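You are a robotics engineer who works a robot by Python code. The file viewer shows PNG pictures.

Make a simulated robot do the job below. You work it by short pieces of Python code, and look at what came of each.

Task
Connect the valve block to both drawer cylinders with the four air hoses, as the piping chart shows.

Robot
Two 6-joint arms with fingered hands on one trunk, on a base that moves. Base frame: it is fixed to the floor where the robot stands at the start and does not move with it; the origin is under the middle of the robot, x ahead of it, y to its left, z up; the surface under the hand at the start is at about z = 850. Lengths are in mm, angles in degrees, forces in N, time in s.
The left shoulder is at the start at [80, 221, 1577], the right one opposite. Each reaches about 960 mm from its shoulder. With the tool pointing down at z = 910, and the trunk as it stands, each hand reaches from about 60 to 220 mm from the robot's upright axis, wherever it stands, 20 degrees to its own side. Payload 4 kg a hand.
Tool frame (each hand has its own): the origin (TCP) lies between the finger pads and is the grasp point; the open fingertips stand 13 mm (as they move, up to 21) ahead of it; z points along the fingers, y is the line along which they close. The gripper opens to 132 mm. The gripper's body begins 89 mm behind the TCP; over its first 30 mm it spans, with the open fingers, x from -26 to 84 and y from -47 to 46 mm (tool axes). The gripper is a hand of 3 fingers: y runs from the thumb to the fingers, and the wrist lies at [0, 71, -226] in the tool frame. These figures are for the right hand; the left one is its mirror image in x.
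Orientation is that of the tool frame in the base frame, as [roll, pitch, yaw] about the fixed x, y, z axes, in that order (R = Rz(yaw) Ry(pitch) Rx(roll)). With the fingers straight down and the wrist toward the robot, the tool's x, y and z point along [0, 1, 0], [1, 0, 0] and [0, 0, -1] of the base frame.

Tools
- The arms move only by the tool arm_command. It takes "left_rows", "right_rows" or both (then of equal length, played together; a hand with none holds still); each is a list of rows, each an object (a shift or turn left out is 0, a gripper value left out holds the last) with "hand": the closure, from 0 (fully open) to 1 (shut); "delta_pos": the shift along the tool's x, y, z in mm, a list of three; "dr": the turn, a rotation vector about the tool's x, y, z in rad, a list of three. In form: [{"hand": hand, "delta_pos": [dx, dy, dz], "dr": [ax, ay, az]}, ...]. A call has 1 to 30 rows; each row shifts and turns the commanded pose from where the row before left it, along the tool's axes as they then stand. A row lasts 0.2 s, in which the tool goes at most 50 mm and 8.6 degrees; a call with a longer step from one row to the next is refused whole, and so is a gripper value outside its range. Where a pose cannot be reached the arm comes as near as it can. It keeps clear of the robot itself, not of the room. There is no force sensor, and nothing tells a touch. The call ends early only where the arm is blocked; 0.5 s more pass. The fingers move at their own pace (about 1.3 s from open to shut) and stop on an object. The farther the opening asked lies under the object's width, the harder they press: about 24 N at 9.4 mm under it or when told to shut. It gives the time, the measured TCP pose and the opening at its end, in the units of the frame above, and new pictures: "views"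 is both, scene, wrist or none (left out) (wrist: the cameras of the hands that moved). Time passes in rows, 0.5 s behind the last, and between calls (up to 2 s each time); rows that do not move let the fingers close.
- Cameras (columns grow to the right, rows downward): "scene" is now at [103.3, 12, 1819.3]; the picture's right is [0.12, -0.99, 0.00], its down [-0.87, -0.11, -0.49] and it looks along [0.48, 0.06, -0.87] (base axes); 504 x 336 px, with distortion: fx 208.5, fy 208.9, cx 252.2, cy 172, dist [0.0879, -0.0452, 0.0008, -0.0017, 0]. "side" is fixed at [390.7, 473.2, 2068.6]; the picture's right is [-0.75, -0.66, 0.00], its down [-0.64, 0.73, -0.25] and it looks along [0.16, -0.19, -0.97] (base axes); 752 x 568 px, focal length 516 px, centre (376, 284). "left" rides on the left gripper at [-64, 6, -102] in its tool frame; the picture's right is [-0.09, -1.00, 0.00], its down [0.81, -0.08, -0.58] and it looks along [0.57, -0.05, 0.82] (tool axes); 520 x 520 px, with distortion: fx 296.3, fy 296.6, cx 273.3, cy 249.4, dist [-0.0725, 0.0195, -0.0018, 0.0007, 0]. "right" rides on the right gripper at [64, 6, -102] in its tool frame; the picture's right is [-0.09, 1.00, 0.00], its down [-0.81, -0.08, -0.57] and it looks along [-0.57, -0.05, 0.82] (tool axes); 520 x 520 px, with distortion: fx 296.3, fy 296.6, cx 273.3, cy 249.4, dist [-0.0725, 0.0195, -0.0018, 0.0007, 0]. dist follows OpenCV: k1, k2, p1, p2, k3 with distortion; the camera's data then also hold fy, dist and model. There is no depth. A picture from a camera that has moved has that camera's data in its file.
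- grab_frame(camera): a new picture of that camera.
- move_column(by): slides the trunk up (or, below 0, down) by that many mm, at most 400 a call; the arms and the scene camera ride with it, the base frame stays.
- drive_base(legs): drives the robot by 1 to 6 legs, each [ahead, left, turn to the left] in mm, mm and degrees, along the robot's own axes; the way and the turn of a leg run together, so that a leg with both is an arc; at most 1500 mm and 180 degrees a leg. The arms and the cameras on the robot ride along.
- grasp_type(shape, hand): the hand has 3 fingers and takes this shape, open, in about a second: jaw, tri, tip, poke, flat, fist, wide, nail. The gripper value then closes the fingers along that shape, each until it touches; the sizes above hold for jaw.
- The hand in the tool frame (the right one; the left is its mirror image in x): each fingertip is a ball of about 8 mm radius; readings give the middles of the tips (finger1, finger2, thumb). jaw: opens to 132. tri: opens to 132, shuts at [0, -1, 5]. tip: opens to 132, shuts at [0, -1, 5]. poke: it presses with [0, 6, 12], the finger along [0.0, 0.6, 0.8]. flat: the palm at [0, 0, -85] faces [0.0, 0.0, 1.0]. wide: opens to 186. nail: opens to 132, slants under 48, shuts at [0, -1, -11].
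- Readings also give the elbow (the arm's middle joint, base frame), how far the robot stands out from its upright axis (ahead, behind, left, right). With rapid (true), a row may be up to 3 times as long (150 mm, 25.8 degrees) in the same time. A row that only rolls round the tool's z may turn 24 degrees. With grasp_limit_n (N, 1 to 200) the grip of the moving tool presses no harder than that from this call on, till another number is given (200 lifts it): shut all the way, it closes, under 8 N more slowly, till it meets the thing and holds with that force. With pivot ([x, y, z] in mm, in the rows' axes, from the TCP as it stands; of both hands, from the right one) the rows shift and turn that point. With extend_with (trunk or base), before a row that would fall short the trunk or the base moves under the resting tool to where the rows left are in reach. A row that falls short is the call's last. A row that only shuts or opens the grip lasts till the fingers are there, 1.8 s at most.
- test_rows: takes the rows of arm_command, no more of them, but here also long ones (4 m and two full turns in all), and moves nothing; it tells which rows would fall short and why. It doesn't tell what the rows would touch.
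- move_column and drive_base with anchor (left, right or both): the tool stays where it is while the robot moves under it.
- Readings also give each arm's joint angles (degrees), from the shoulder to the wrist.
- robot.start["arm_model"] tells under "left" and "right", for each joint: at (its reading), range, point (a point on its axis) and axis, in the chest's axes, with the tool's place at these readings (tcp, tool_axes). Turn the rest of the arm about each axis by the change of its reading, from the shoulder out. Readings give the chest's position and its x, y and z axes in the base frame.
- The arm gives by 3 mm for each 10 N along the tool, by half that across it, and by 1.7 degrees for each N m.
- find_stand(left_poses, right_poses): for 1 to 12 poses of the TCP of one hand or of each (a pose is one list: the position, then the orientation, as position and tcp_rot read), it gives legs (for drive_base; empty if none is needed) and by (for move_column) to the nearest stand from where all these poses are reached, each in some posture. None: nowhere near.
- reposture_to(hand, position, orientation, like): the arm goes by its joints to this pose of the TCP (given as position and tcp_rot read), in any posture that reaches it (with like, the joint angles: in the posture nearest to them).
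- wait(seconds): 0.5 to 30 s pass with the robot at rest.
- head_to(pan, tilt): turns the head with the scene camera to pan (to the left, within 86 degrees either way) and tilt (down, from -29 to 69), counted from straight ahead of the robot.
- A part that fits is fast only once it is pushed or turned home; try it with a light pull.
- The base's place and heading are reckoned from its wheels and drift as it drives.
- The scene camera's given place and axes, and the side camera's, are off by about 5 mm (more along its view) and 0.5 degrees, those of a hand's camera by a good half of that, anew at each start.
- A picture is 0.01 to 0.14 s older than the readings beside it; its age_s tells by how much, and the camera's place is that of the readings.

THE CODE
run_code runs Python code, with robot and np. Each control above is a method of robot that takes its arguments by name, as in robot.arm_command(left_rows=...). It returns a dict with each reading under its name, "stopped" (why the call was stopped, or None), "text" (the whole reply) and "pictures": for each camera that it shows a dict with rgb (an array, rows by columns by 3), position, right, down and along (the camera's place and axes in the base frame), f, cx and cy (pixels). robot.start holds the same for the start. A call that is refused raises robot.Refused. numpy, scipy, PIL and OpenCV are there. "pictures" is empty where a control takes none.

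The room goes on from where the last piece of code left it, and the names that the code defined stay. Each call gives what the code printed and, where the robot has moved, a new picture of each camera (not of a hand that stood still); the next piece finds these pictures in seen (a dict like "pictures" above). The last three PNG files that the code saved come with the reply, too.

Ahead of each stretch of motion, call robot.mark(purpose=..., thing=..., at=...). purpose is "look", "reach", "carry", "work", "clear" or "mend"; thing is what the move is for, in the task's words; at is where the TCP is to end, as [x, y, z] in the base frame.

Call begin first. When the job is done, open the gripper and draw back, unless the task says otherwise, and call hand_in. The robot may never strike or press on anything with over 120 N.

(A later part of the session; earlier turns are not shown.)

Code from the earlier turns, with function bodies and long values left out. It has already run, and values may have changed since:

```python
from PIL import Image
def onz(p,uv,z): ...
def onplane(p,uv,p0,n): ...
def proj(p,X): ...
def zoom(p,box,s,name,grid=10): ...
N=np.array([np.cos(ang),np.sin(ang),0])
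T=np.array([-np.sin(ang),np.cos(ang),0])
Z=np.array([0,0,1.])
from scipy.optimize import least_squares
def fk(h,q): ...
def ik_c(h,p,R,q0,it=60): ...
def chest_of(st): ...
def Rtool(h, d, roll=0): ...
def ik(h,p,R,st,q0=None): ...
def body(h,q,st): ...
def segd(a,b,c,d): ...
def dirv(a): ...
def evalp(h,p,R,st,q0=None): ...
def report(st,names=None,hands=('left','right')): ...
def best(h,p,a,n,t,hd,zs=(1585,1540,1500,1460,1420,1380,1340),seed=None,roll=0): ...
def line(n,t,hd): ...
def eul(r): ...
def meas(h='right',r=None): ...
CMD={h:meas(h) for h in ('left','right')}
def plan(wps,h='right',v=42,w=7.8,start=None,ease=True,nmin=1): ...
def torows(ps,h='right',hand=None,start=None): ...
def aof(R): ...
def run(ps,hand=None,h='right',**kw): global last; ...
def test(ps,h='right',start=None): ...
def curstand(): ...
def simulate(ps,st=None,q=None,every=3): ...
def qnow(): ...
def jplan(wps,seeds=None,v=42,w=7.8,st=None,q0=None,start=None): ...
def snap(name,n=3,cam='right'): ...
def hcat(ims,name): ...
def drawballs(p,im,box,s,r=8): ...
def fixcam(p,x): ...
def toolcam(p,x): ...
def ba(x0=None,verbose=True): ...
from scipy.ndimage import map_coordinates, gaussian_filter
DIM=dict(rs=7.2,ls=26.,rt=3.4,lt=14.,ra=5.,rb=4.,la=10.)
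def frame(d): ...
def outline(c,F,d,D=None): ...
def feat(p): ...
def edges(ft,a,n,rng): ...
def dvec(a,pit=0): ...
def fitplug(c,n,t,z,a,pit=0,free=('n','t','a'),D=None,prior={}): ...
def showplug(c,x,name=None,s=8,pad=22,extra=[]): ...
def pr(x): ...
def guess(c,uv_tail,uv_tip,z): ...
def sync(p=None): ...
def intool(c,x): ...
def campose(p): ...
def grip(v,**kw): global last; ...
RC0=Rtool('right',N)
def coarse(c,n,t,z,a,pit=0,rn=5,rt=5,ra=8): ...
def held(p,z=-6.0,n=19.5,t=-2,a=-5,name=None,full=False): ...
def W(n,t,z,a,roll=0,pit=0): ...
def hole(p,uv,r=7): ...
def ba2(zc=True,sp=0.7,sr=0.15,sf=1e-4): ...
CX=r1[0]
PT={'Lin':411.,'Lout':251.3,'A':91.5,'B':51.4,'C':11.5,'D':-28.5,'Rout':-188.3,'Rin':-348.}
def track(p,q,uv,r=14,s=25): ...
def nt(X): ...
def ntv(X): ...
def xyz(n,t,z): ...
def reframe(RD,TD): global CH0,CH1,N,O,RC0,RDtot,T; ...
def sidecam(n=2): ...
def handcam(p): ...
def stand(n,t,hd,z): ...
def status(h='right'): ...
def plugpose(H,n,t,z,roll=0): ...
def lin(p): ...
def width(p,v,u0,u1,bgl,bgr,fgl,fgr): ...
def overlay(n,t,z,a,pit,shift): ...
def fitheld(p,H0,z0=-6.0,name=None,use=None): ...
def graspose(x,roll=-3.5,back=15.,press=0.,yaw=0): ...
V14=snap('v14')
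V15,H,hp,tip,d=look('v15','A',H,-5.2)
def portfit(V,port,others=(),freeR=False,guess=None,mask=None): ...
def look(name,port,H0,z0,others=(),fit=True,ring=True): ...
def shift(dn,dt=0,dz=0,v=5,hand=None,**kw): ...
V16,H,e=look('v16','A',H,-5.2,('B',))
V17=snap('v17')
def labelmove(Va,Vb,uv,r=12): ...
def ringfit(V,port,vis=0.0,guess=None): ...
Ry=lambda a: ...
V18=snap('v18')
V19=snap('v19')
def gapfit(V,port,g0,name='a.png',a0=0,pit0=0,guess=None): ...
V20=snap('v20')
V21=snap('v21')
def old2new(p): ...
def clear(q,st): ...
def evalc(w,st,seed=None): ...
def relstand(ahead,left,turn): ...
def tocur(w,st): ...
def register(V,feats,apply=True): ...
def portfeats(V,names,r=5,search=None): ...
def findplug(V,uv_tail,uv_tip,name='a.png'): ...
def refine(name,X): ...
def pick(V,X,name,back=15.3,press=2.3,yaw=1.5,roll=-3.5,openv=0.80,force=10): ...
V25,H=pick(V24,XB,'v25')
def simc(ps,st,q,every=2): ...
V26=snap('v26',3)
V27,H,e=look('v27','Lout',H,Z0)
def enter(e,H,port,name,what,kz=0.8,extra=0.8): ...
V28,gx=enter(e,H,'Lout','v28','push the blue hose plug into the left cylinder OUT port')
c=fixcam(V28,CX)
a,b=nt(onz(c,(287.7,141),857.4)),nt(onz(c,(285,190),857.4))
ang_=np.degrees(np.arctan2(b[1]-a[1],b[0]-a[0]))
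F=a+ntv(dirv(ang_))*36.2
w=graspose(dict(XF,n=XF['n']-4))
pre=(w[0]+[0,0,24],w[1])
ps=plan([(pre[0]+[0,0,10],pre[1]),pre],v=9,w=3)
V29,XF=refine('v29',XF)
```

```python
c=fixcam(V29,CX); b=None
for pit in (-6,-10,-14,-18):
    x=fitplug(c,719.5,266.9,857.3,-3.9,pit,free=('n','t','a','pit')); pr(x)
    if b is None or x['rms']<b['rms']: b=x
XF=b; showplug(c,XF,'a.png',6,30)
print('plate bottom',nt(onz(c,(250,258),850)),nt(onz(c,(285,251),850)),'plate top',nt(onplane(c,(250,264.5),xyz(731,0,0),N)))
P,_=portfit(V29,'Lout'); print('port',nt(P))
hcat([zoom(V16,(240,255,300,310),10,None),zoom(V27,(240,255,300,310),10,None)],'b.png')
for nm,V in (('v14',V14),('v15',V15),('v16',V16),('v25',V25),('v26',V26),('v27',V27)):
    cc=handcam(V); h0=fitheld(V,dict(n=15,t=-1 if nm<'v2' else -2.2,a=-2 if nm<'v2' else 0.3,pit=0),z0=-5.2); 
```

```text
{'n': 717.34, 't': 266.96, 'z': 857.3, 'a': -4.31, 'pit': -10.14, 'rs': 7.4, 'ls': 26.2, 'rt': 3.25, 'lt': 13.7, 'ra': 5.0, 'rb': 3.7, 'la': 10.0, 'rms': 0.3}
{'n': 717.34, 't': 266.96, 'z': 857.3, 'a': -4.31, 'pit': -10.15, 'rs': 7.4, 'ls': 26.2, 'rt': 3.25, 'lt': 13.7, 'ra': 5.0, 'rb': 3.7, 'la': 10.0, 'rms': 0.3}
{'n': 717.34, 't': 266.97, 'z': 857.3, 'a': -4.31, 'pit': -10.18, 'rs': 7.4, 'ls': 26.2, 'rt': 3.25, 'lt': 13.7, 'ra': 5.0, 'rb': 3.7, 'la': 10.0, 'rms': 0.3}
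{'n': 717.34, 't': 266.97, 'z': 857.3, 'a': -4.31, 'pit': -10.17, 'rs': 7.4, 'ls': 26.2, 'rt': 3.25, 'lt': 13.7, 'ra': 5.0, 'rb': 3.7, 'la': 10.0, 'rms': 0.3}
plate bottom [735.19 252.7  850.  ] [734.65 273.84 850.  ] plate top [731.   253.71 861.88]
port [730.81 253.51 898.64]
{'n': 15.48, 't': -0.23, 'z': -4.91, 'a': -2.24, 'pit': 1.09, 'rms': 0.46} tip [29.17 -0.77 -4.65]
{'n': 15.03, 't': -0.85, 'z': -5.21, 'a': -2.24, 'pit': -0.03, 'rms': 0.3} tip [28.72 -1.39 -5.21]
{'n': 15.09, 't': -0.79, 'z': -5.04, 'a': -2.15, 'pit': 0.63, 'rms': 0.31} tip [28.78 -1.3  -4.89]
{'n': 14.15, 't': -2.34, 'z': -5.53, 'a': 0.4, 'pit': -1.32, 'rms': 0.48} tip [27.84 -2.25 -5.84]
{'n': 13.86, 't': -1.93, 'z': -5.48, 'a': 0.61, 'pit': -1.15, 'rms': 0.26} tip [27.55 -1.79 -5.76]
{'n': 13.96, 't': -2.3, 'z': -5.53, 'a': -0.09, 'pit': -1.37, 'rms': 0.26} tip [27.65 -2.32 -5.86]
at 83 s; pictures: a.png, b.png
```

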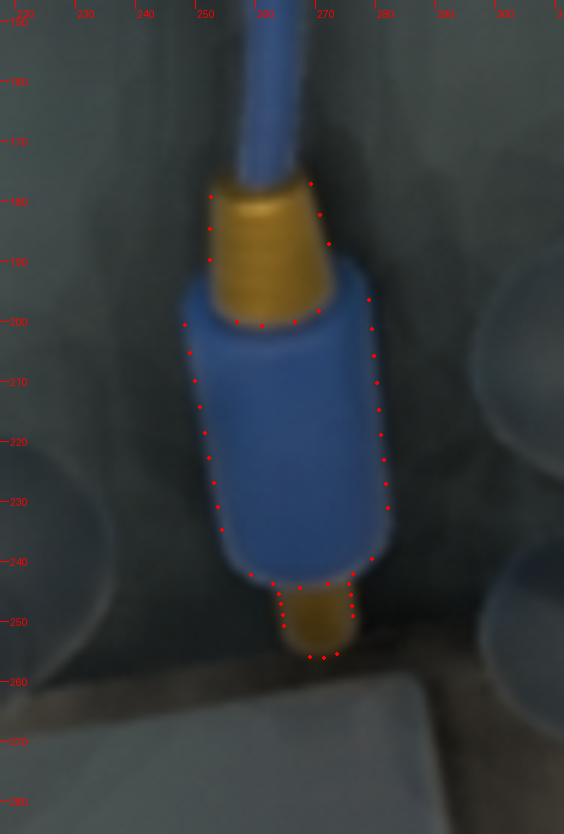

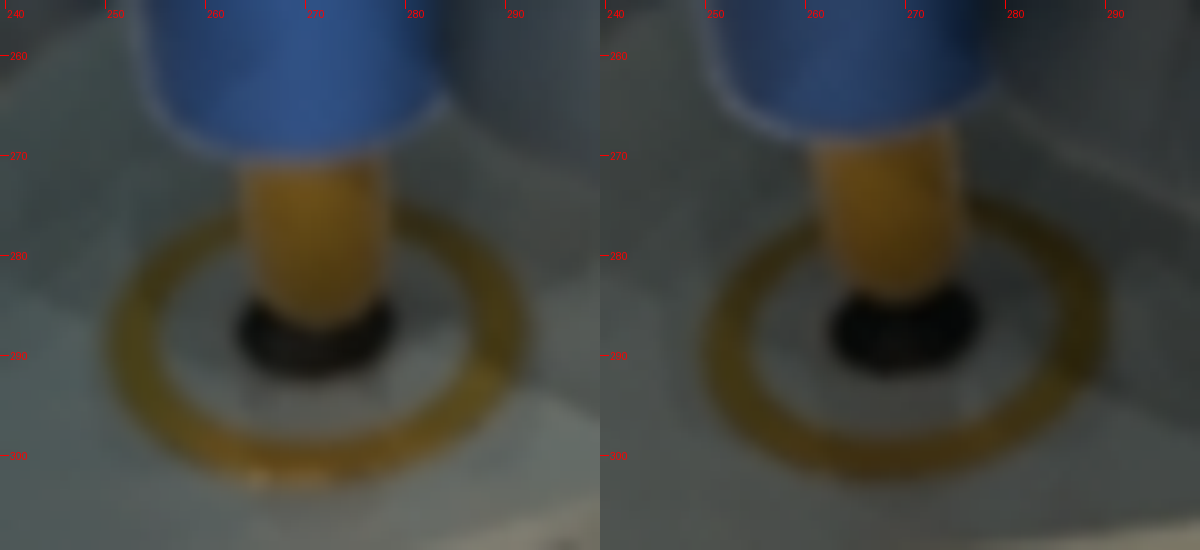

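```python
def rowsig(V,uv0,uv1,half=2.5):
    """colour profile along an image line"""
    uv0,uv1=np.array(uv0,float),np.array(uv1,float); L=np.linalg.norm(uv1-uv0); d=(uv1-uv0)/L; n=np.array([-d[1],d[0]]); s=np.arange(0,L,.1)
    P=uv0+s[:,None,None]*d+np.linspace(-half,half,5)[None,:,None]*n; rgb=(V['rgb']/255.)**2.2
    return uv0+s[:,None]*d,np.stack([map_coordinates(rgb[...,k],[P[...,1],P[...,0]],order=1).mean(1) for k in range(3)],-1)
def halfedge(V,uv,dirn,w=4):
    dirn=np.array(dirn,float)/np.linalg.norm(dirn); uv=np.array(uv,float)
    for _ in range(2):
        P,C=rowsig(V,uv-dirn*w,uv+dirn*w,1.5); a,b=C[:12].mean(0),C[-12:].mean(0); al=np.clip((C-a)@(b-a)/((b-a)@(b-a)),0,1); uv=P[0]+dirn*(1-al).sum()*.1
    return uv
def marks(V,x,c=None,tip=True):
    c=c or handcam(V); A,Nn=outline(c,xyz(x['n'],x['t'],x['z']),dvec(x['a'],x['pit']),x); d=A[34:36].mean(0)-A[42:44].mean(0)
    out=[halfedge(V,A[42:44].mean(0),d),halfedge(V,A[34:36].mean(0),d)]
    if tip: out.append(halfedge(V,A[39],d))
    return np.array(out)
for nm,V in (('v14',V14),('v15',V15),('v16',V16),('v25',V25),('v26',V26),('v27',V27)):
    import io,contextlib
    with contextlib.redirect_stdout(io.StringIO()): h0=fitheld(V,dict(n=15,t=-1 if nm<'v2' else -2.2,a=-2 if nm<'v2' else 0.3,pit=0),z0=-5.2)
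    m=marks(V,h0); print(nm,m[:,1],np.diff(m[:,1]))
def ringsize(V,P,lo=-100,hi=100):
    """ring centre line fitted on its upper part, depth free"""
    c=fixcam(V,CX); rgb=V['rgb'].astype(float); yb=gaussian_filter(((rgb[...,0]+rgb[...,1])/2-rgb[...,2])/(rgb.sum(2)+30),0.6)
    tR=campose(V)[1]; up=-tR[:,2]; up=up-N*(up@N); up/=np.linalg.norm(up); lf=np.cross(up,N); th=np.radians(np.arange(lo,hi+1,6))[:,None]; U=np.cos(th)*up+np.sin(th)*lf
    rr=np.arange(7.2,11.01,.1); o=np.array(c['position'])
    for _ in range(3):
        pts=[]
        for u in U:
            uv=proj(c,P+rr[:,None]*u); v=map_coordinates(yb,[uv[:,1],uv[:,0]],order=1); w=np.clip(v-(v.max()+v.min())/2,0,None); pts.append(proj(c,P+(rr*w).sum()/w.sum()*u))
        pts=np.array(pts)
        def res(Q): return [np.linalg.norm(onplane(c,p,Q,N)-Q)-9.1 for p in pts]
        s=least_squares(res,P,loss='soft_l1',f_scale=.1); P=s.x
    return P,np.std(s.fun)
for nm,V,port in (('v15',V15,'A'),('v16',V16,'A'),('v17',V17,'A'),('v18',V18,'A'),('v19',V19,'A'),('v27',V27,'Lout'),('v29',V29,'Lout')):
    c=fixcam(V,CX); tp,tR=campose(V); g=tp+tR@{'v15':np.array([-43,-1,4.]),'v16':np.array([-31.5,-1,5.]),'v17':np.array([-21,-.5,5.]),'v18':np.array([-27,-2.4,5.]),'v19':np.array([-24,-1,4.]),'v27':np.array([-33.7,-2.5,7.])}[nm] if nm!='v29' else P29 if False else None
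    if g is None: g=portfit(V29,'Lout')[0]
    P=ringfit(V,port,guess=g); P2,sd_=ringsize(V,P); P3,_=ringsize(V,P,-110,110); print(nm,'port in tool',tR.T@(P2-tp),tR.T@(P3-tp),round(sd_,3))
```

```text
v14 [217.3  270.78 287.48] [53.47 16.71]
v15 [216.02 270.43 286.47] [54.41 16.04]
v16 [215.67 270.36 286.47] [54.69 16.11]
v25 [213.41 269.07 283.83] [55.66 14.76]
v26 [214.89 268.22 284.01] [53.34 15.78]
v27 [214.89 268.04 283.55] [53.15 15.51]
v15 port in tool [-44.07   0.02   5.19] [-43.88   0.03   5.03] 0.03
v16 port in tool [-32.37  -2.     6.02] [-32.21  -1.98   5.86] 0.019
v17 port in tool [-22.45  -0.8    6.3 ] [-22.48  -0.83   6.33] 0.137
v18 port in tool [-28.29  -2.71   6.38] [-28.02  -2.68   6.11] 0.031
v19 port in tool [-25.    -1.14   5.19] [-24.66  -1.11   4.83] 0.038
v27 port in tool [-34.47  -2.83   8.57] [-34.23  -2.8    8.34] 0.022
v29 port in tool [-31.62 -11.83 -11.48] [-31.59 -11.83 -11.5 ] 0.02
at 83 s; pictures: none, as the robot has not moved
```

```python
CMD['right']=campose(V29)
kw=dict(back=15.0,yaw=2.0,roll=-3.0)
g=lambda pr_:graspose(XF,press=pr_,**kw)
ps=plan([g(-5.5)],v=8,w=3,ease=False); simc(ps+[g(2)],curstand(),qnow(),9)
run(ps+[g(-5.5)]*4+[g(-3),g(-0.5),g(1.5),g(2.5),g(2.5)],hand=[0.80]*len(ps)+[0.84]+[1.0]*8,grasp_limit_n=4)
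V30=snap('v30'); print(nt(campose(V30)[0]))
g_=coarse(handcam(V30),15,-0.8,-6,-2,rn=3,rt=3,ra=4); H=fitheld(V30,dict(n=g_[0],t=g_[1],a=g_[3],pit=0),z0=-6.2,name='a.png'); m=marks(V30,H); print(m[:,1],np.diff(m[:,1]))
```

```text
0 [701. 269. 881.] [ -37.   29.   42.  -17. -103.  -28.] err 0.0 clear 24
3 [702. 269. 861.] [-37.  33.  30. -18. -96. -27.] err 0.0 clear 25
min clear 24
t 86.1 stopped None | nt [704.12 267.07 865.9 ] a -2.5 | meas-cmd [ 1.72 -1.58  5.29] rot [-0.1  -0.01  0.21] | w 10.2
  tips [[11.6, 13.6, 4.1], [-11.4, 11.3, 5.2], [-0.4, -12.8, 3.8]] q [-36.7, 30.8, 0.0, 34.1, -17.4, -97.4, -27.0] chest [218.8, 175.3, 1577.4]
[703.89 268.89 865.06]
{'n': 15.35, 't': -1.68, 'z': -5.79, 'a': -5.5, 'pit': 1.51, 'rms': 0.49} tip [28.99 -2.99 -5.43]
[214.64 268.92 287.99] [54.28 19.07]
at 86 s; pictures: scene, right, side, a.png
```

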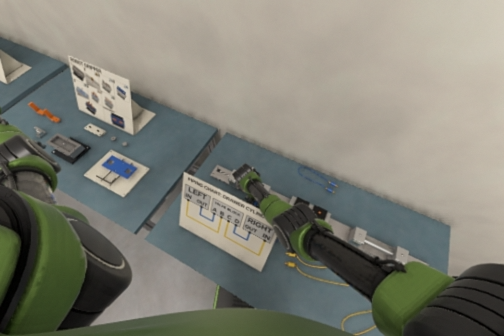

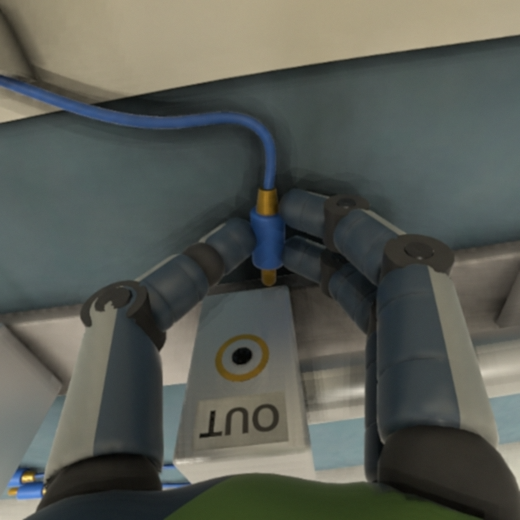

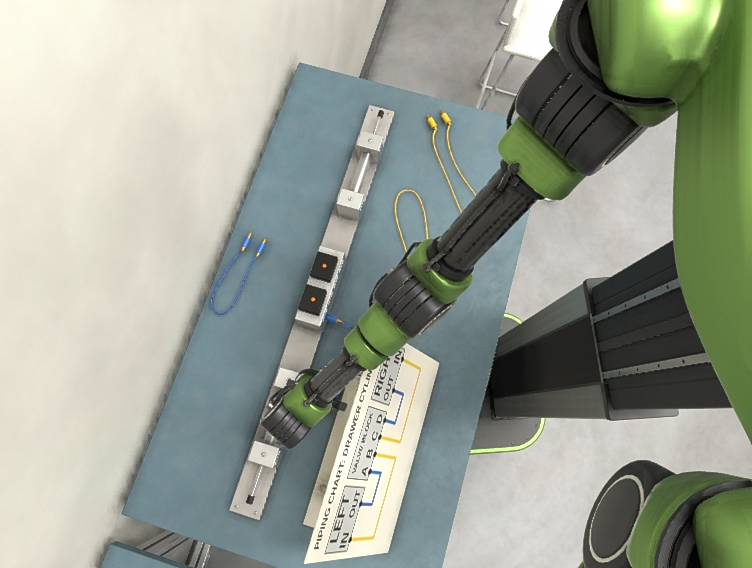

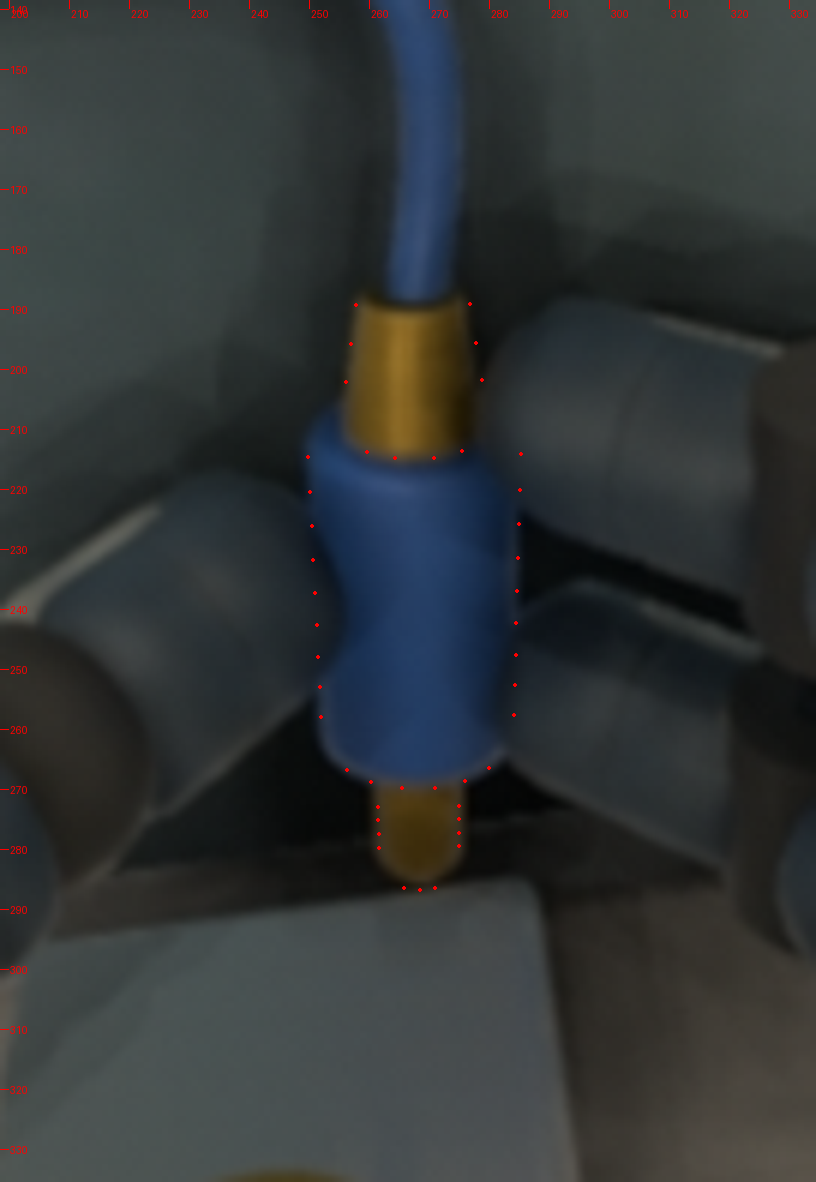

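```python
p,R=CMD['right']
run([(p+[0,0,-1.5],R),(p+[0,0,-2],R)])
run([(p+[0,0,-1],R),(p,R)],hand=1.0,grasp_limit_n=11)
tp,tR=campose(V30); CMD['right']=(tp+[0,0,-3.5],tR)
H['pit']=0; H['z']=-6.8
pre=plugpose(H,708.5,252.5,900,-4)
ps=plan([(tp-6*N+[0,0,8],tR),pre],v=12,w=3); simc(ps,curstand(),qnow(),3)
robot.mark(purpose='carry',thing='blue air hose, second plug to the left cylinder OUT port',at=[float(v) for v in plugpose(H,724,PT['Lout'],900,-4)[0]])
run(ps)
# calibrated in-hand estimate: sleeve and tip marks, scaled on the plug that entered port A
def markpts(x,c,ls,lt):
    d=dvec(x['a'],x['pit']); F=xyz(x['n'],x['t'],x['z']); u=np.cross(np.cross(d,F-c['position']),d); u/=-np.linalg.norm(u)*np.sign(u@(F-c['position']))
    return proj(c,np.array([F-ls*d+5*u,F+7.0*u,F+lt*d+2.55*u]))
def quiet(f,*a,**k):
    with contextlib.redirect_stdout(io.StringIO()): return f(*a,**k)
cal=[]
for V in (V15,V16):
    h=quiet(fitheld,V,dict(n=15,t=-1,a=-2,pit=0),z0=-6.2); m=marks(V,h); c=handcam(V)
    s=least_squares(lambda v:markpts(dict(h,n=v[0],z=-6.2,pit=0),c,v[1],v[2])[:,1]-m[:,1],[16,26,14]); cal.append(s.x)
CAL=np.mean(cal,0); print(cal)
def heldcal(V,H0,pit=0.,usetip=True):
    z0=H0['z']
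    for _ in range(2):
        h=quiet(fitheld,V,H0,z0=z0); m=marks(V,h); c=handcam(V); w=np.array([1,1,1. if usetip else 0])
        s=least_squares(lambda v:(markpts(dict(h,n=v[0],z=v[1],pit=pit),c,CAL[1],CAL[2])[:,1]-m[:,1])*w,[h['n'],z0]); z0=s.x[1]
    h.update(n=s.x[0],z=s.x[1],pit=pit); print('marks',m[:,1],'res',s.fun,{k:round(float(h[k]),2) for k in ('n','t','z','a')}); return h
def look(name,port,H0,V=None,fixz=None):
    V=V or snap(name,4); Hn=heldcal(V,H0); c=fixcam(V,CX); tp,tR=campose(V)
    F=tp+tR@(RC0.T@(Hn['n']*N+Hn['t']*T+Hn['z']*Z)); d=tR@RC0.T@dvec(Hn['a'],Hn['pit']); tip=F+d*CAL[2]
    P,sd_=ringsize(V,ringfit(V,port),-110,110)
    print('tcp',nt(tp),'port',nt(P),'in tool',tR.T@(P-tp),'sd %.3f'%sd_,'dir deg',np.degrees(ntv(d)[1:]),'tip-hole',ntv(tip-P))
    th=np.linspace(0,2*np.pi,13)[:-1,None]
    showplug(handcam(V),Hn,'a.png',6,45,extra=list(proj(c,P+9.1*(np.cos(th)*T+np.sin(th)*Z)))); return V,Hn,ntv(tip-P)
look('','A',dict(n=15,t=-1,a=-2,pit=0,z=-6.2),V16); look('','Lout',dict(n=15,t=-2,a=0,pit=0,z=-7),V27)
V31,H,e=look('v31','Lout',H)
```

```text
t 86.6 stopped None | nt [704.12 267.07 865.6 ] a -2.5 | meas-cmd [ 1.72 -1.58  6.99] rot [-0.1  -0.01  0.21] | w 11.0
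  tips [[11.6, 13.6, 4.1], [-12.0, 13.7, 5.1], [0.1, -13.7, 3.3]] q [-36.7, 31.1, 0.0, 33.5, -17.4, -97.2, -26.9] chest [218.4, 174.8, 1577.4]
t 87.3 stopped None | nt [703.86 268.86 865.7 ] a -2.5 | meas-cmd [1.46 0.2  5.09] rot [-0.    0.09  0.21] | w 12.1
  tips [[12.3, 13.3, 3.8], [-11.7, 11.8, 5.9], [0.1, -13.7, 3.3]] q [-36.8, 31.2, 0.0, 33.3, -17.4, -97.2, -26.8] chest [218.9, 175.2, 1577.2]
0 [701. 269. 866.] [-37.  31.  34. -17. -98. -27.] err 0.0 clear 24
3 [695. 261. 894.] [ -37.   23.   52.  -20. -106.  -34.] err 0.0 clear 16
5 [693. 252. 907.] [ -37.   20.   60.  -22. -108.  -39.] err 0.2 clear 15
min clear 15
t 89.0 stopped None | nt [691.84 250.32 907.  ] a 5.7 | meas-cmd [-1.21 -1.9   0.2 ] rot [ 0.28  0.3  -0.18] | w 11.0
  tips [[11.7, 12.7, 4.9], [-11.7, 11.8, 5.9], [0.2, -13.4, 4.1]] q [-37.4, 19.2, 0.0, 60.6, -22.2, -108.5, -38.9] chest [220.3, 176.8, 1576.7]
[array([15.84, 26.46, 13.65]), array([15.8 , 26.53, 13.7 ])]
marks [215.68 270.36 286.47] res [-0.  0. -0.] {'n': 15.55, 't': -0.86, 'z': -5.9, 'a': -2.03}
tcp [699.94  91.28 903.41] port [732.2   92.77 897.72] in tool [-32.21  -1.98   5.86] sd 0.023 dir deg [0.48 0.17] tip-hole [-3.01  0.48  0.14]
marks [215.04 268.02 283.56] res [ 0.04 -0.17  0.14] {'n': 17.21, 't': -2.74, 'z': -9.86, 'a': 0.63}
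tcp [696.91 255.13 906.44] port [731.21 252.38 898.38] in tool [-34.23  -2.8    8.34] sd 0.029 dir deg [-0.33  0.83] tip-hole [-3.32  0.37 -1.54]
marks [215.45 268.76 284.53] res [ 0.01 -0.04  0.03] {'n': 17.2, 't': -2.27, 'z': -9.29, 'a': -6.06}
tcp [692.52 250.25 905.7 ] port [732.01 252.95 898.41] in tool [-39.55  -1.67   7.29] sd 0.022 dir deg [-0.4  -0.24] tip-hole [-8.52 -2.76 -2.15]
at 89 s; pictures: scene, right, side, a.png
```

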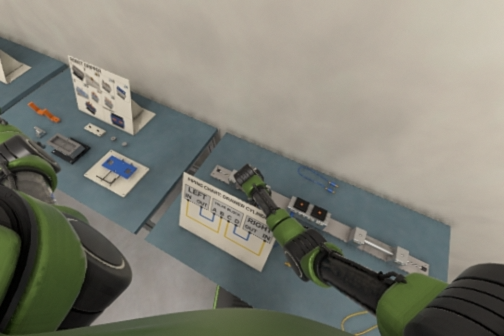

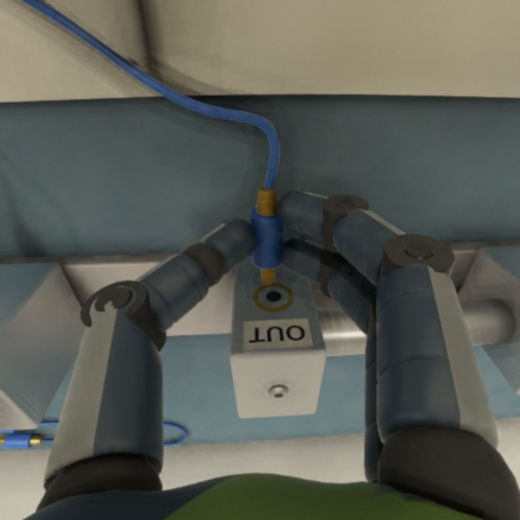

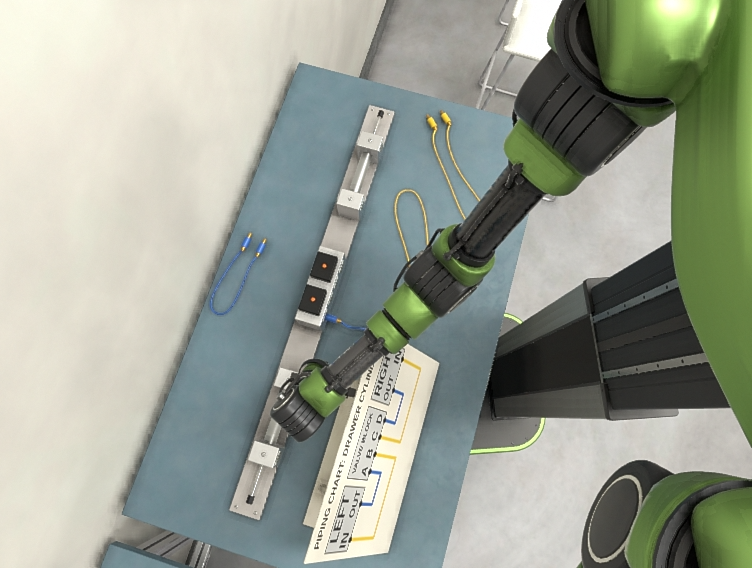

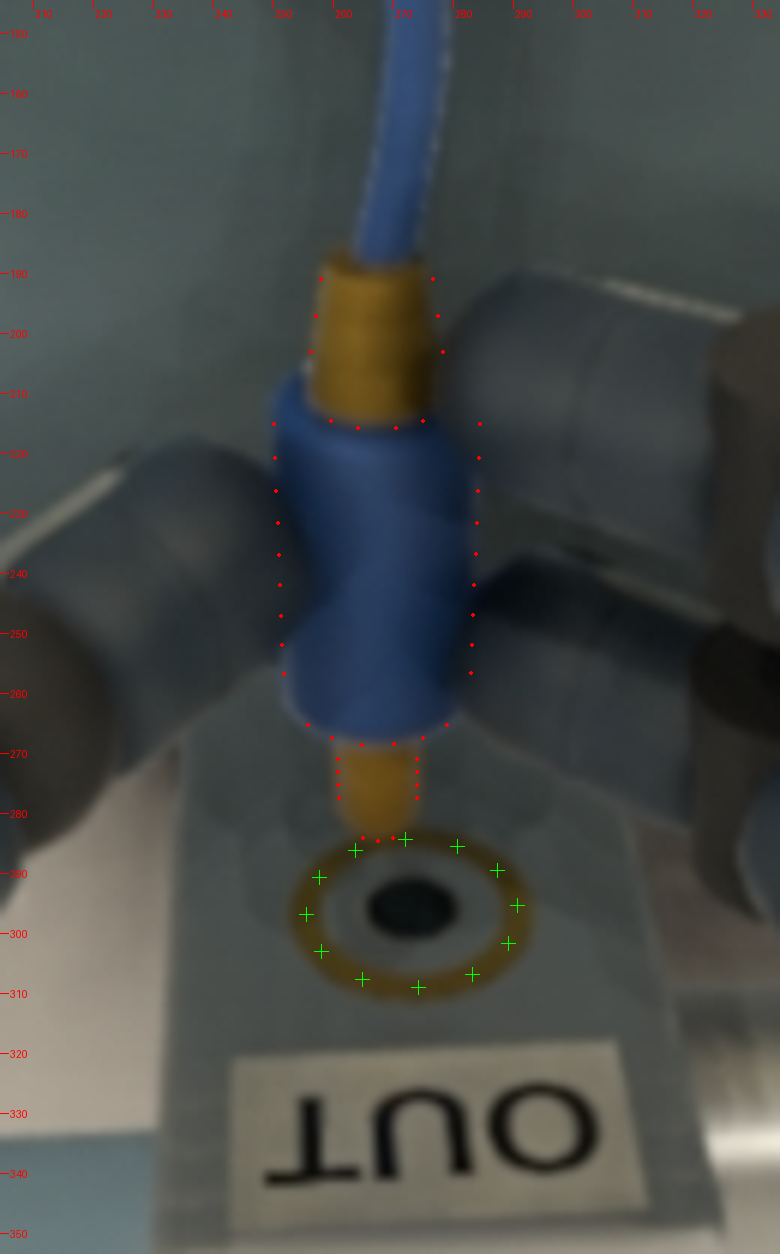

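```python
shift(6.3,2.76,1.9,v=4)
V32,H,e=look('v32','Lout',H)
```

```text
t 90.0 stopped None | nt [697.82 253.35 906.9 ] a 5.7 | meas-cmd [-1.54 -1.64 -1.8 ] rot [ 0.28  0.3  -0.18] | w 11.0
  tips [[11.7, 12.7, 4.9], [-11.7, 11.8, 5.9], [0.2, -13.4, 4.1]] q [-37.1, 20.4, 0.0, 59.1, -22.3, -108.1, -39.0] chest [220.5, 177.2, 1576.6]
marks [215.6  268.53 283.58] res [ 0.07 -0.34  0.28] {'n': 18.19, 't': -2.27, 'z': -10.92, 'a': -5.81}
tcp [698.94 254.37 907.49] port [733.03 253.04 899.04] in tool [-33.77  -5.2    8.21] sd 0.028 dir deg [-0.19 -0.25] tip-hole [-2.13  1.52 -2.61]
at 90 s; pictures: scene, right, side, a.png
```

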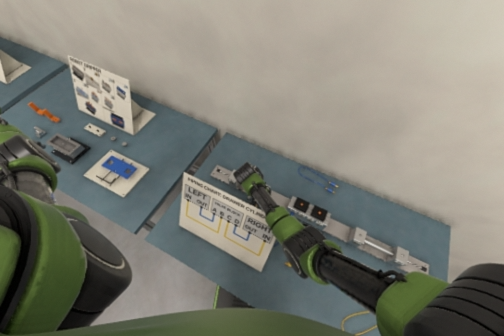

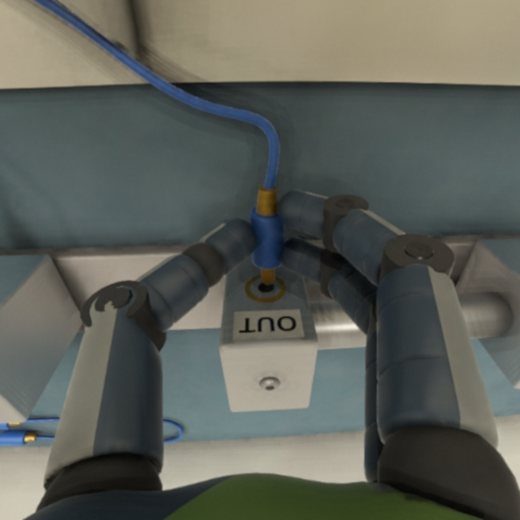

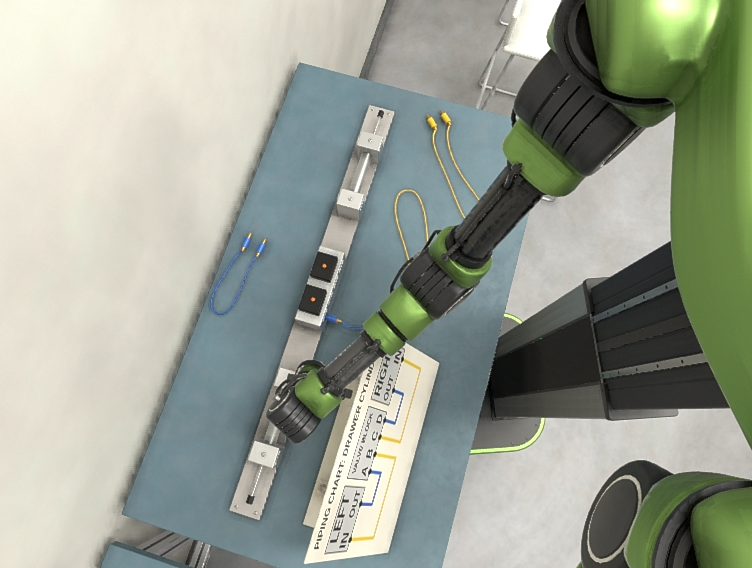

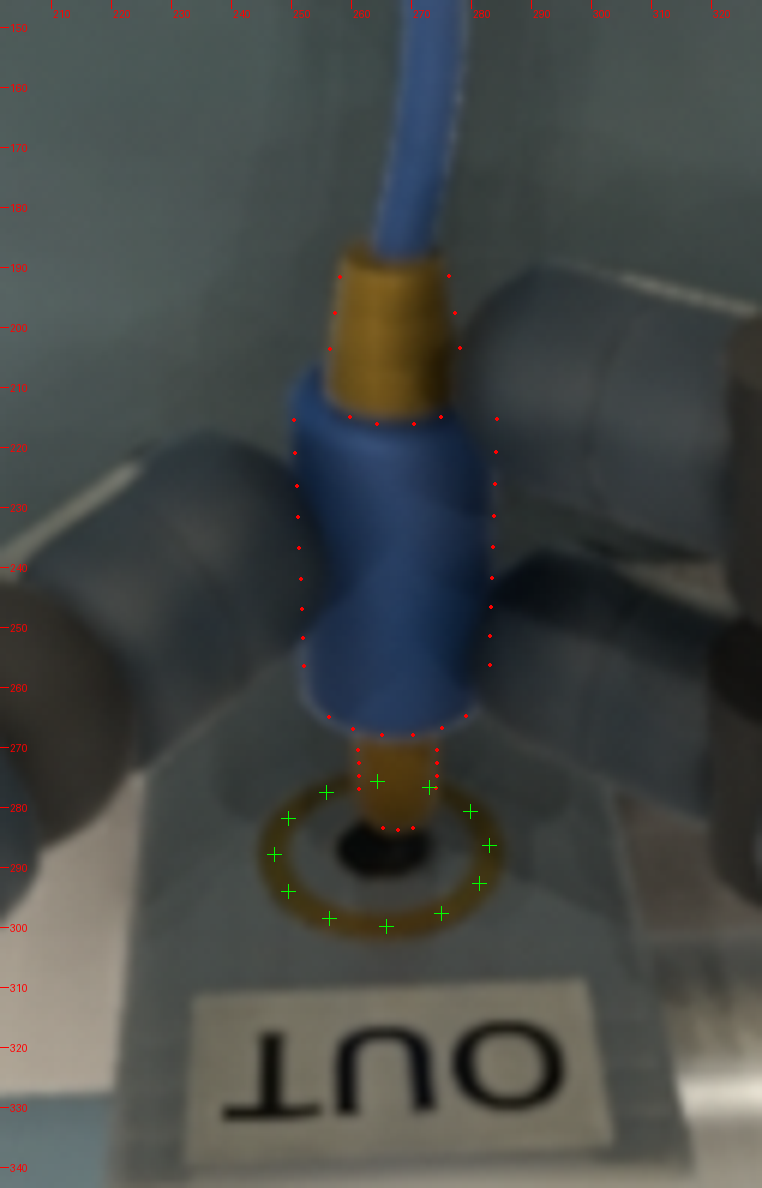

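```python
HF=dict(H); c=handcam(V31); m=marks(V31,H)
def fixz(V,h,z):
    c=handcam(V); m=marks(V,h); s=least_squares(lambda v:(markpts(dict(h,n=v[0],z=z,pit=0),c,CAL[1],CAL[2])[:,1]-m[:,1]),[h['n']]); return dict(h,n=s.x[0],z=z,pit=0)
def look(name,port,H0,V=None,z=None):
    V=V or snap(name,4); Hn=heldcal(V,H0)
    if z is not None: Hn=fixz(V,Hn,z); hh=quiet(fitheld,V,Hn,z0=z); Hn['t'],Hn['a']=hh['t'],hh['a']
    c=fixcam(V,CX); tp,tR=campose(V)
    F=tp+tR@(RC0.T@(Hn['n']*N+Hn['t']*T+Hn['z']*Z)); d=tR@RC0.T@dvec(Hn['a'],Hn['pit']); tip=F+d*CAL[2]
    P,sd_=ringsize(V,ringfit(V,port),-110,110)
    print('tcp',nt(tp),'port',nt(P),'in tool',tR.T@(P-tp),'ring px',proj(c,P),'sd %.3f'%sd_,'dir deg',np.degrees(ntv(d)[1:]),'tip-hole',ntv(tip-P))
    zoom(V,(235,235,305,315),12,'a.png'); return V,Hn,ntv(tip-P)
shift(1.0,-1.4,1.3)
V33,H,e=look('v33','Lout',H,z=-9.3)
```

```text
t 90.5 stopped None | nt [698.62 251.31 910.1 ] a 5.7 | meas-cmd [-1.73 -2.28  0.1 ] rot [ 0.28  0.3  -0.18] | w 11.0
  tips [[11.7, 12.7, 4.9], [-11.7, 11.8, 5.9], [0.2, -13.4, 4.1]] q [-36.9, 20.1, 0.0, 59.9, -22.5, -108.5, -39.4] chest [220.4, 177.0, 1576.7]
marks [215.45 268.55 283.46] res [ 0.09 -0.43  0.36] {'n': 18.12, 't': -1.79, 'z': -10.83, 'a': -6.44}
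tcp [698.96 252.59 909.11] port [731.98 252.83 898.3 ] in tool [-32.87  -3.76  10.61] ring px [267.85 282.5 ] sd 0.030 dir deg [-0.34 -0.34] tip-hole [-2.18 -0.18  1.32]
at 90 s; pictures: scene, side, a.png
```

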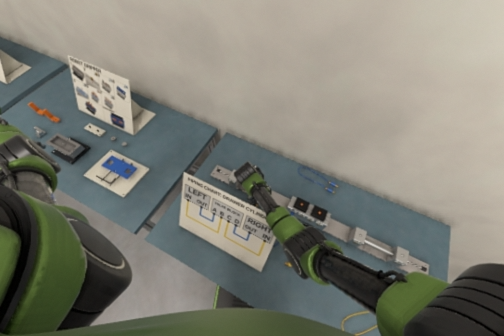

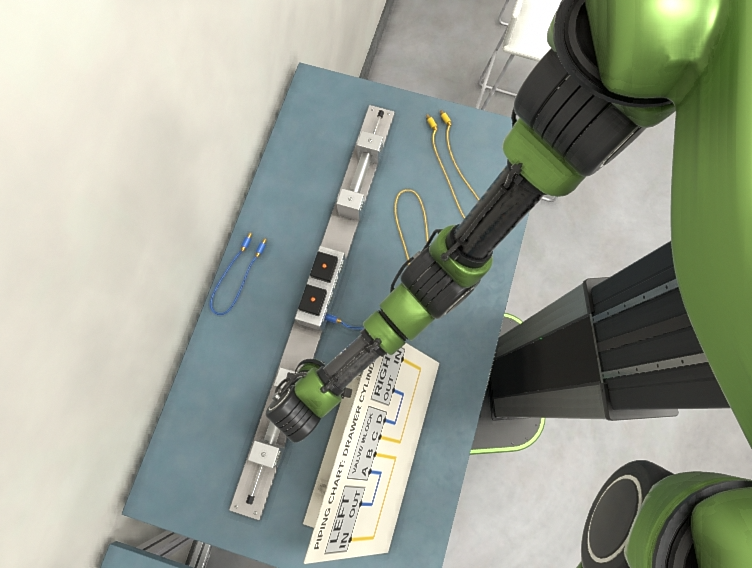

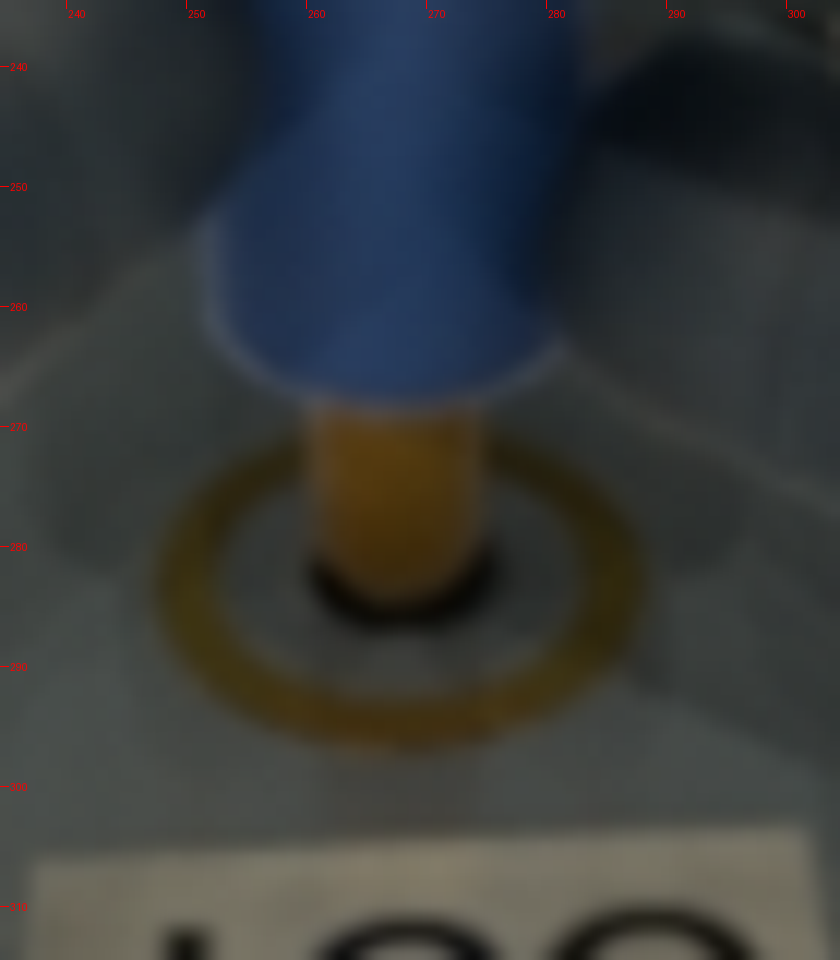

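```python
robot.mark(purpose='work',thing='push the blue hose plug into the left cylinder OUT port',at=[float(v) for v in CMD['right'][0]+15*N])
shift(2.6,0.1,-0.4)
V34,H34,e=look('v34','Lout',H,z=-9.3)
```

```text
t 91.0 stopped None | nt [701.74 252.04 908.4 ] a 5.7 | meas-cmd [-1.22 -1.65 -1.2 ] rot [ 0.28  0.3  -0.18] | w 11.0
  tips [[11.7, 12.7, 4.9], [-11.7, 11.8, 5.9], [0.2, -13.4, 4.1]] q [-36.7, 20.4, 0.0, 59.3, -22.6, -108.1, -39.5] chest [220.5, 177.1, 1576.7]
marks [215.27 268.57 289.91] res [-0.53  2.64 -2.23] {'n': 13.35, 't': -2.12, 'z': -2.81, 'a': -5.89}
tcp [701.07 252.3  908.4 ] port [731.67 252.66 898.23] in tool [-30.48  -3.32  10.01] ring px [268.19 279.71] sd 0.030 dir deg [-0.37 -0.34] tip-hole [ 0.44 -0.31  0.68]
at 91 s; pictures: scene, side, a.png
```

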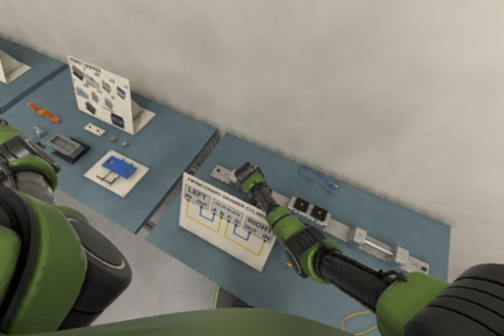

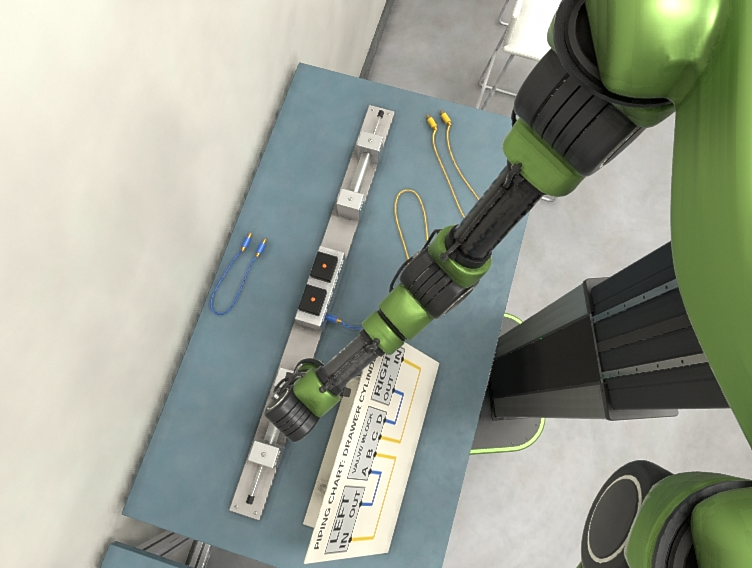

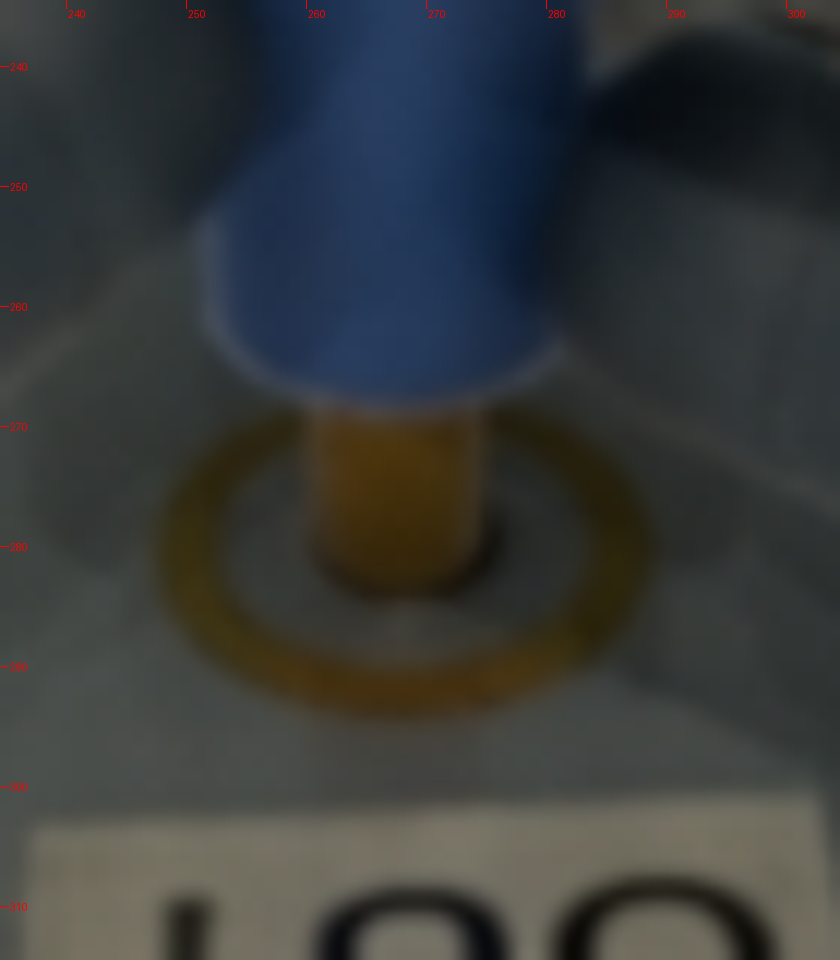

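```python
shift(1.6,0.25,-0.2)
def peek(name,port):
    V=snap(name,4); c=fixcam(V,CX); tp,tR=campose(V); P,sd_=ringsize(V,ringfit(V,port),-100,100); m=marks(V,H,tip=False)
    print('port in tool',tR.T@(P-tp),'ring px',proj(c,P),'sleeve marks',m.ravel()); zoom(V,(235,235,305,315),12,'a.png'); return V
V35=peek('v35','Lout')
```

```text
t 91.7 stopped None | nt [702.85 252.29 910.5 ] a 5.7 | meas-cmd [-1.7  -1.65  1.1 ] rot [ 0.28  0.3  -0.18] | w 10.8
  tips [[11.7, 12.7, 4.9], [-11.7, 11.8, 5.9], [0.2, -13.4, 4.1]] q [-36.6, 20.8, 0.0, 58.6, -22.6, -107.8, -39.5] chest [220.4, 177.0, 1576.7]
port in tool [-28.75  -3.92   9.62] ring px [266.63 277.71] sleeve marks [267.53 215.04 267.58 268.31]
at 92 s; pictures: scene, side, a.png
```

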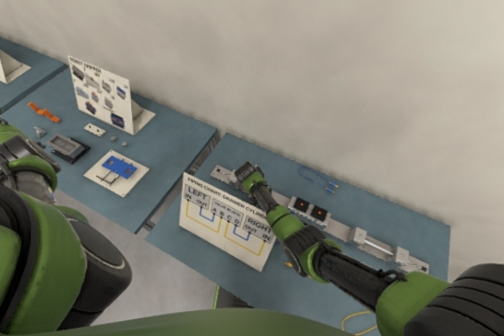

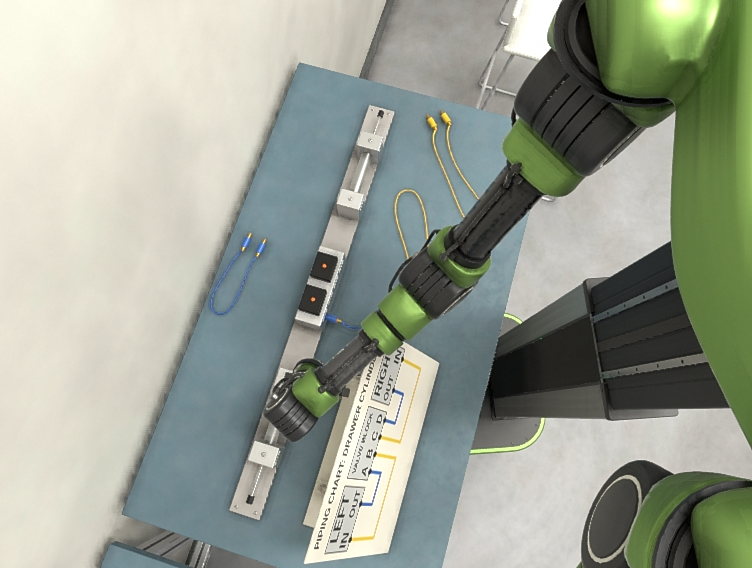

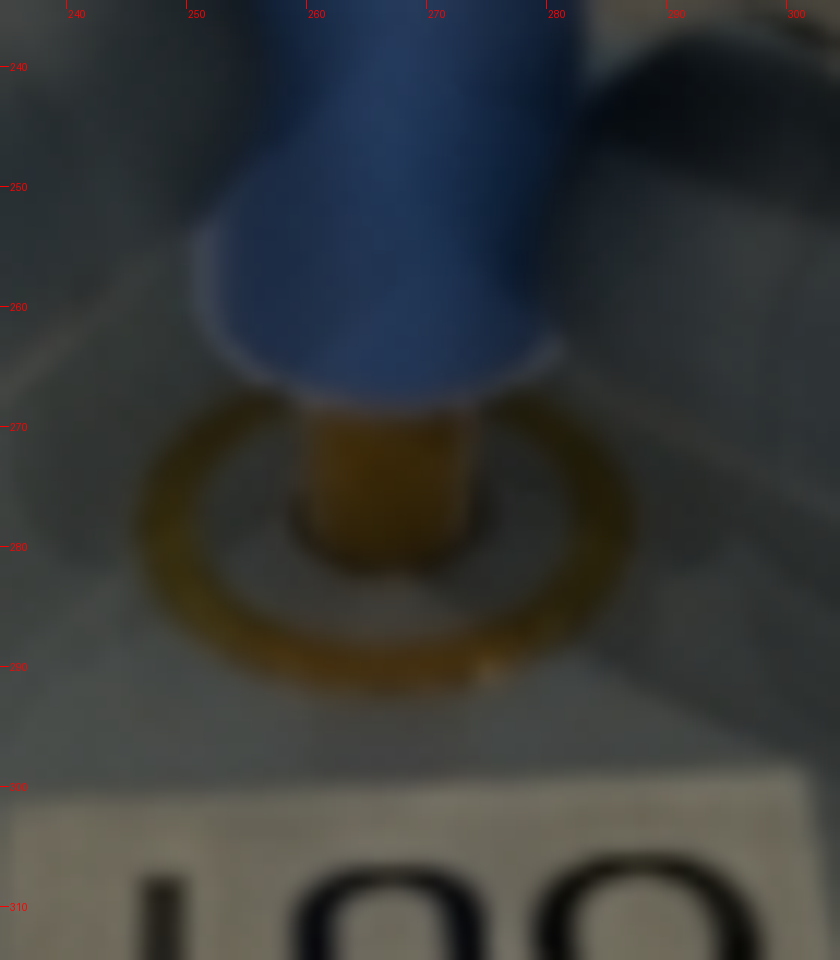

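```python
shift(4.8,0,0,v=2.5)
def seat(name,port,V=None):
    V=V or snap(name,4); c=fixcam(V,CX); tp,tR=campose(V); P,sd_=ringsize(V,ringfit(V,port),-95,95); x,_=quiet(gapfit,V,port,7,name=None)
    print('gap %.1f yaw %.1f'%(x[0],x[1]),'port in tool',tR.T@(P-tp),'sd %.2f'%sd_,'ring px',proj(c,P)); zoom(V,(220,180,320,320),7,'a.png'); return V,x[0],tR.T@(P-tp)
V36,g,pt=seat('v36','Lout')
for V in (V18,V19,V20,V21): seat('','A',V)
zoom(V36,(220,180,320,320),7,'a.png')
```

```text
t 92.7 stopped None | nt [705.99 252.13 908.  ] a 5.7 | meas-cmd [-3.37 -1.81 -1.4 ] rot [ 0.28  0.4  -0.17] | w 10.8
  tips [[11.7, 12.7, 4.9], [-11.7, 11.8, 5.9], [0.9, -13.6, 2.7]] q [-36.2, 21.2, 0.0, 57.8, -22.7, -107.4, -39.9] chest [219.8, 176.0, 1577.8]
gap 8.6 yaw -1.4 port in tool [-25.94  -3.52   8.92] sd 0.03 ring px [266.78 274.23]
gap 6.1 yaw 0.1 port in tool [-28.43  -2.73   6.52] sd 0.03 ring px [268.85 281.15]
gap 4.6 yaw 0.5 port in tool [-25.19  -1.16   5.39] sd 0.03 ring px [271.34 277.41]
gap -1.0 yaw -1.1 port in tool [-19.76  -0.37   4.49] sd 0.04 ring px [271.87 269.73]
gap -1.1 yaw -1.7 port in tool [-20.73  -1.16   5.41] sd 0.04 ring px [270.4  270.23]
at 93 s; pictures: scene, side, a.png
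```

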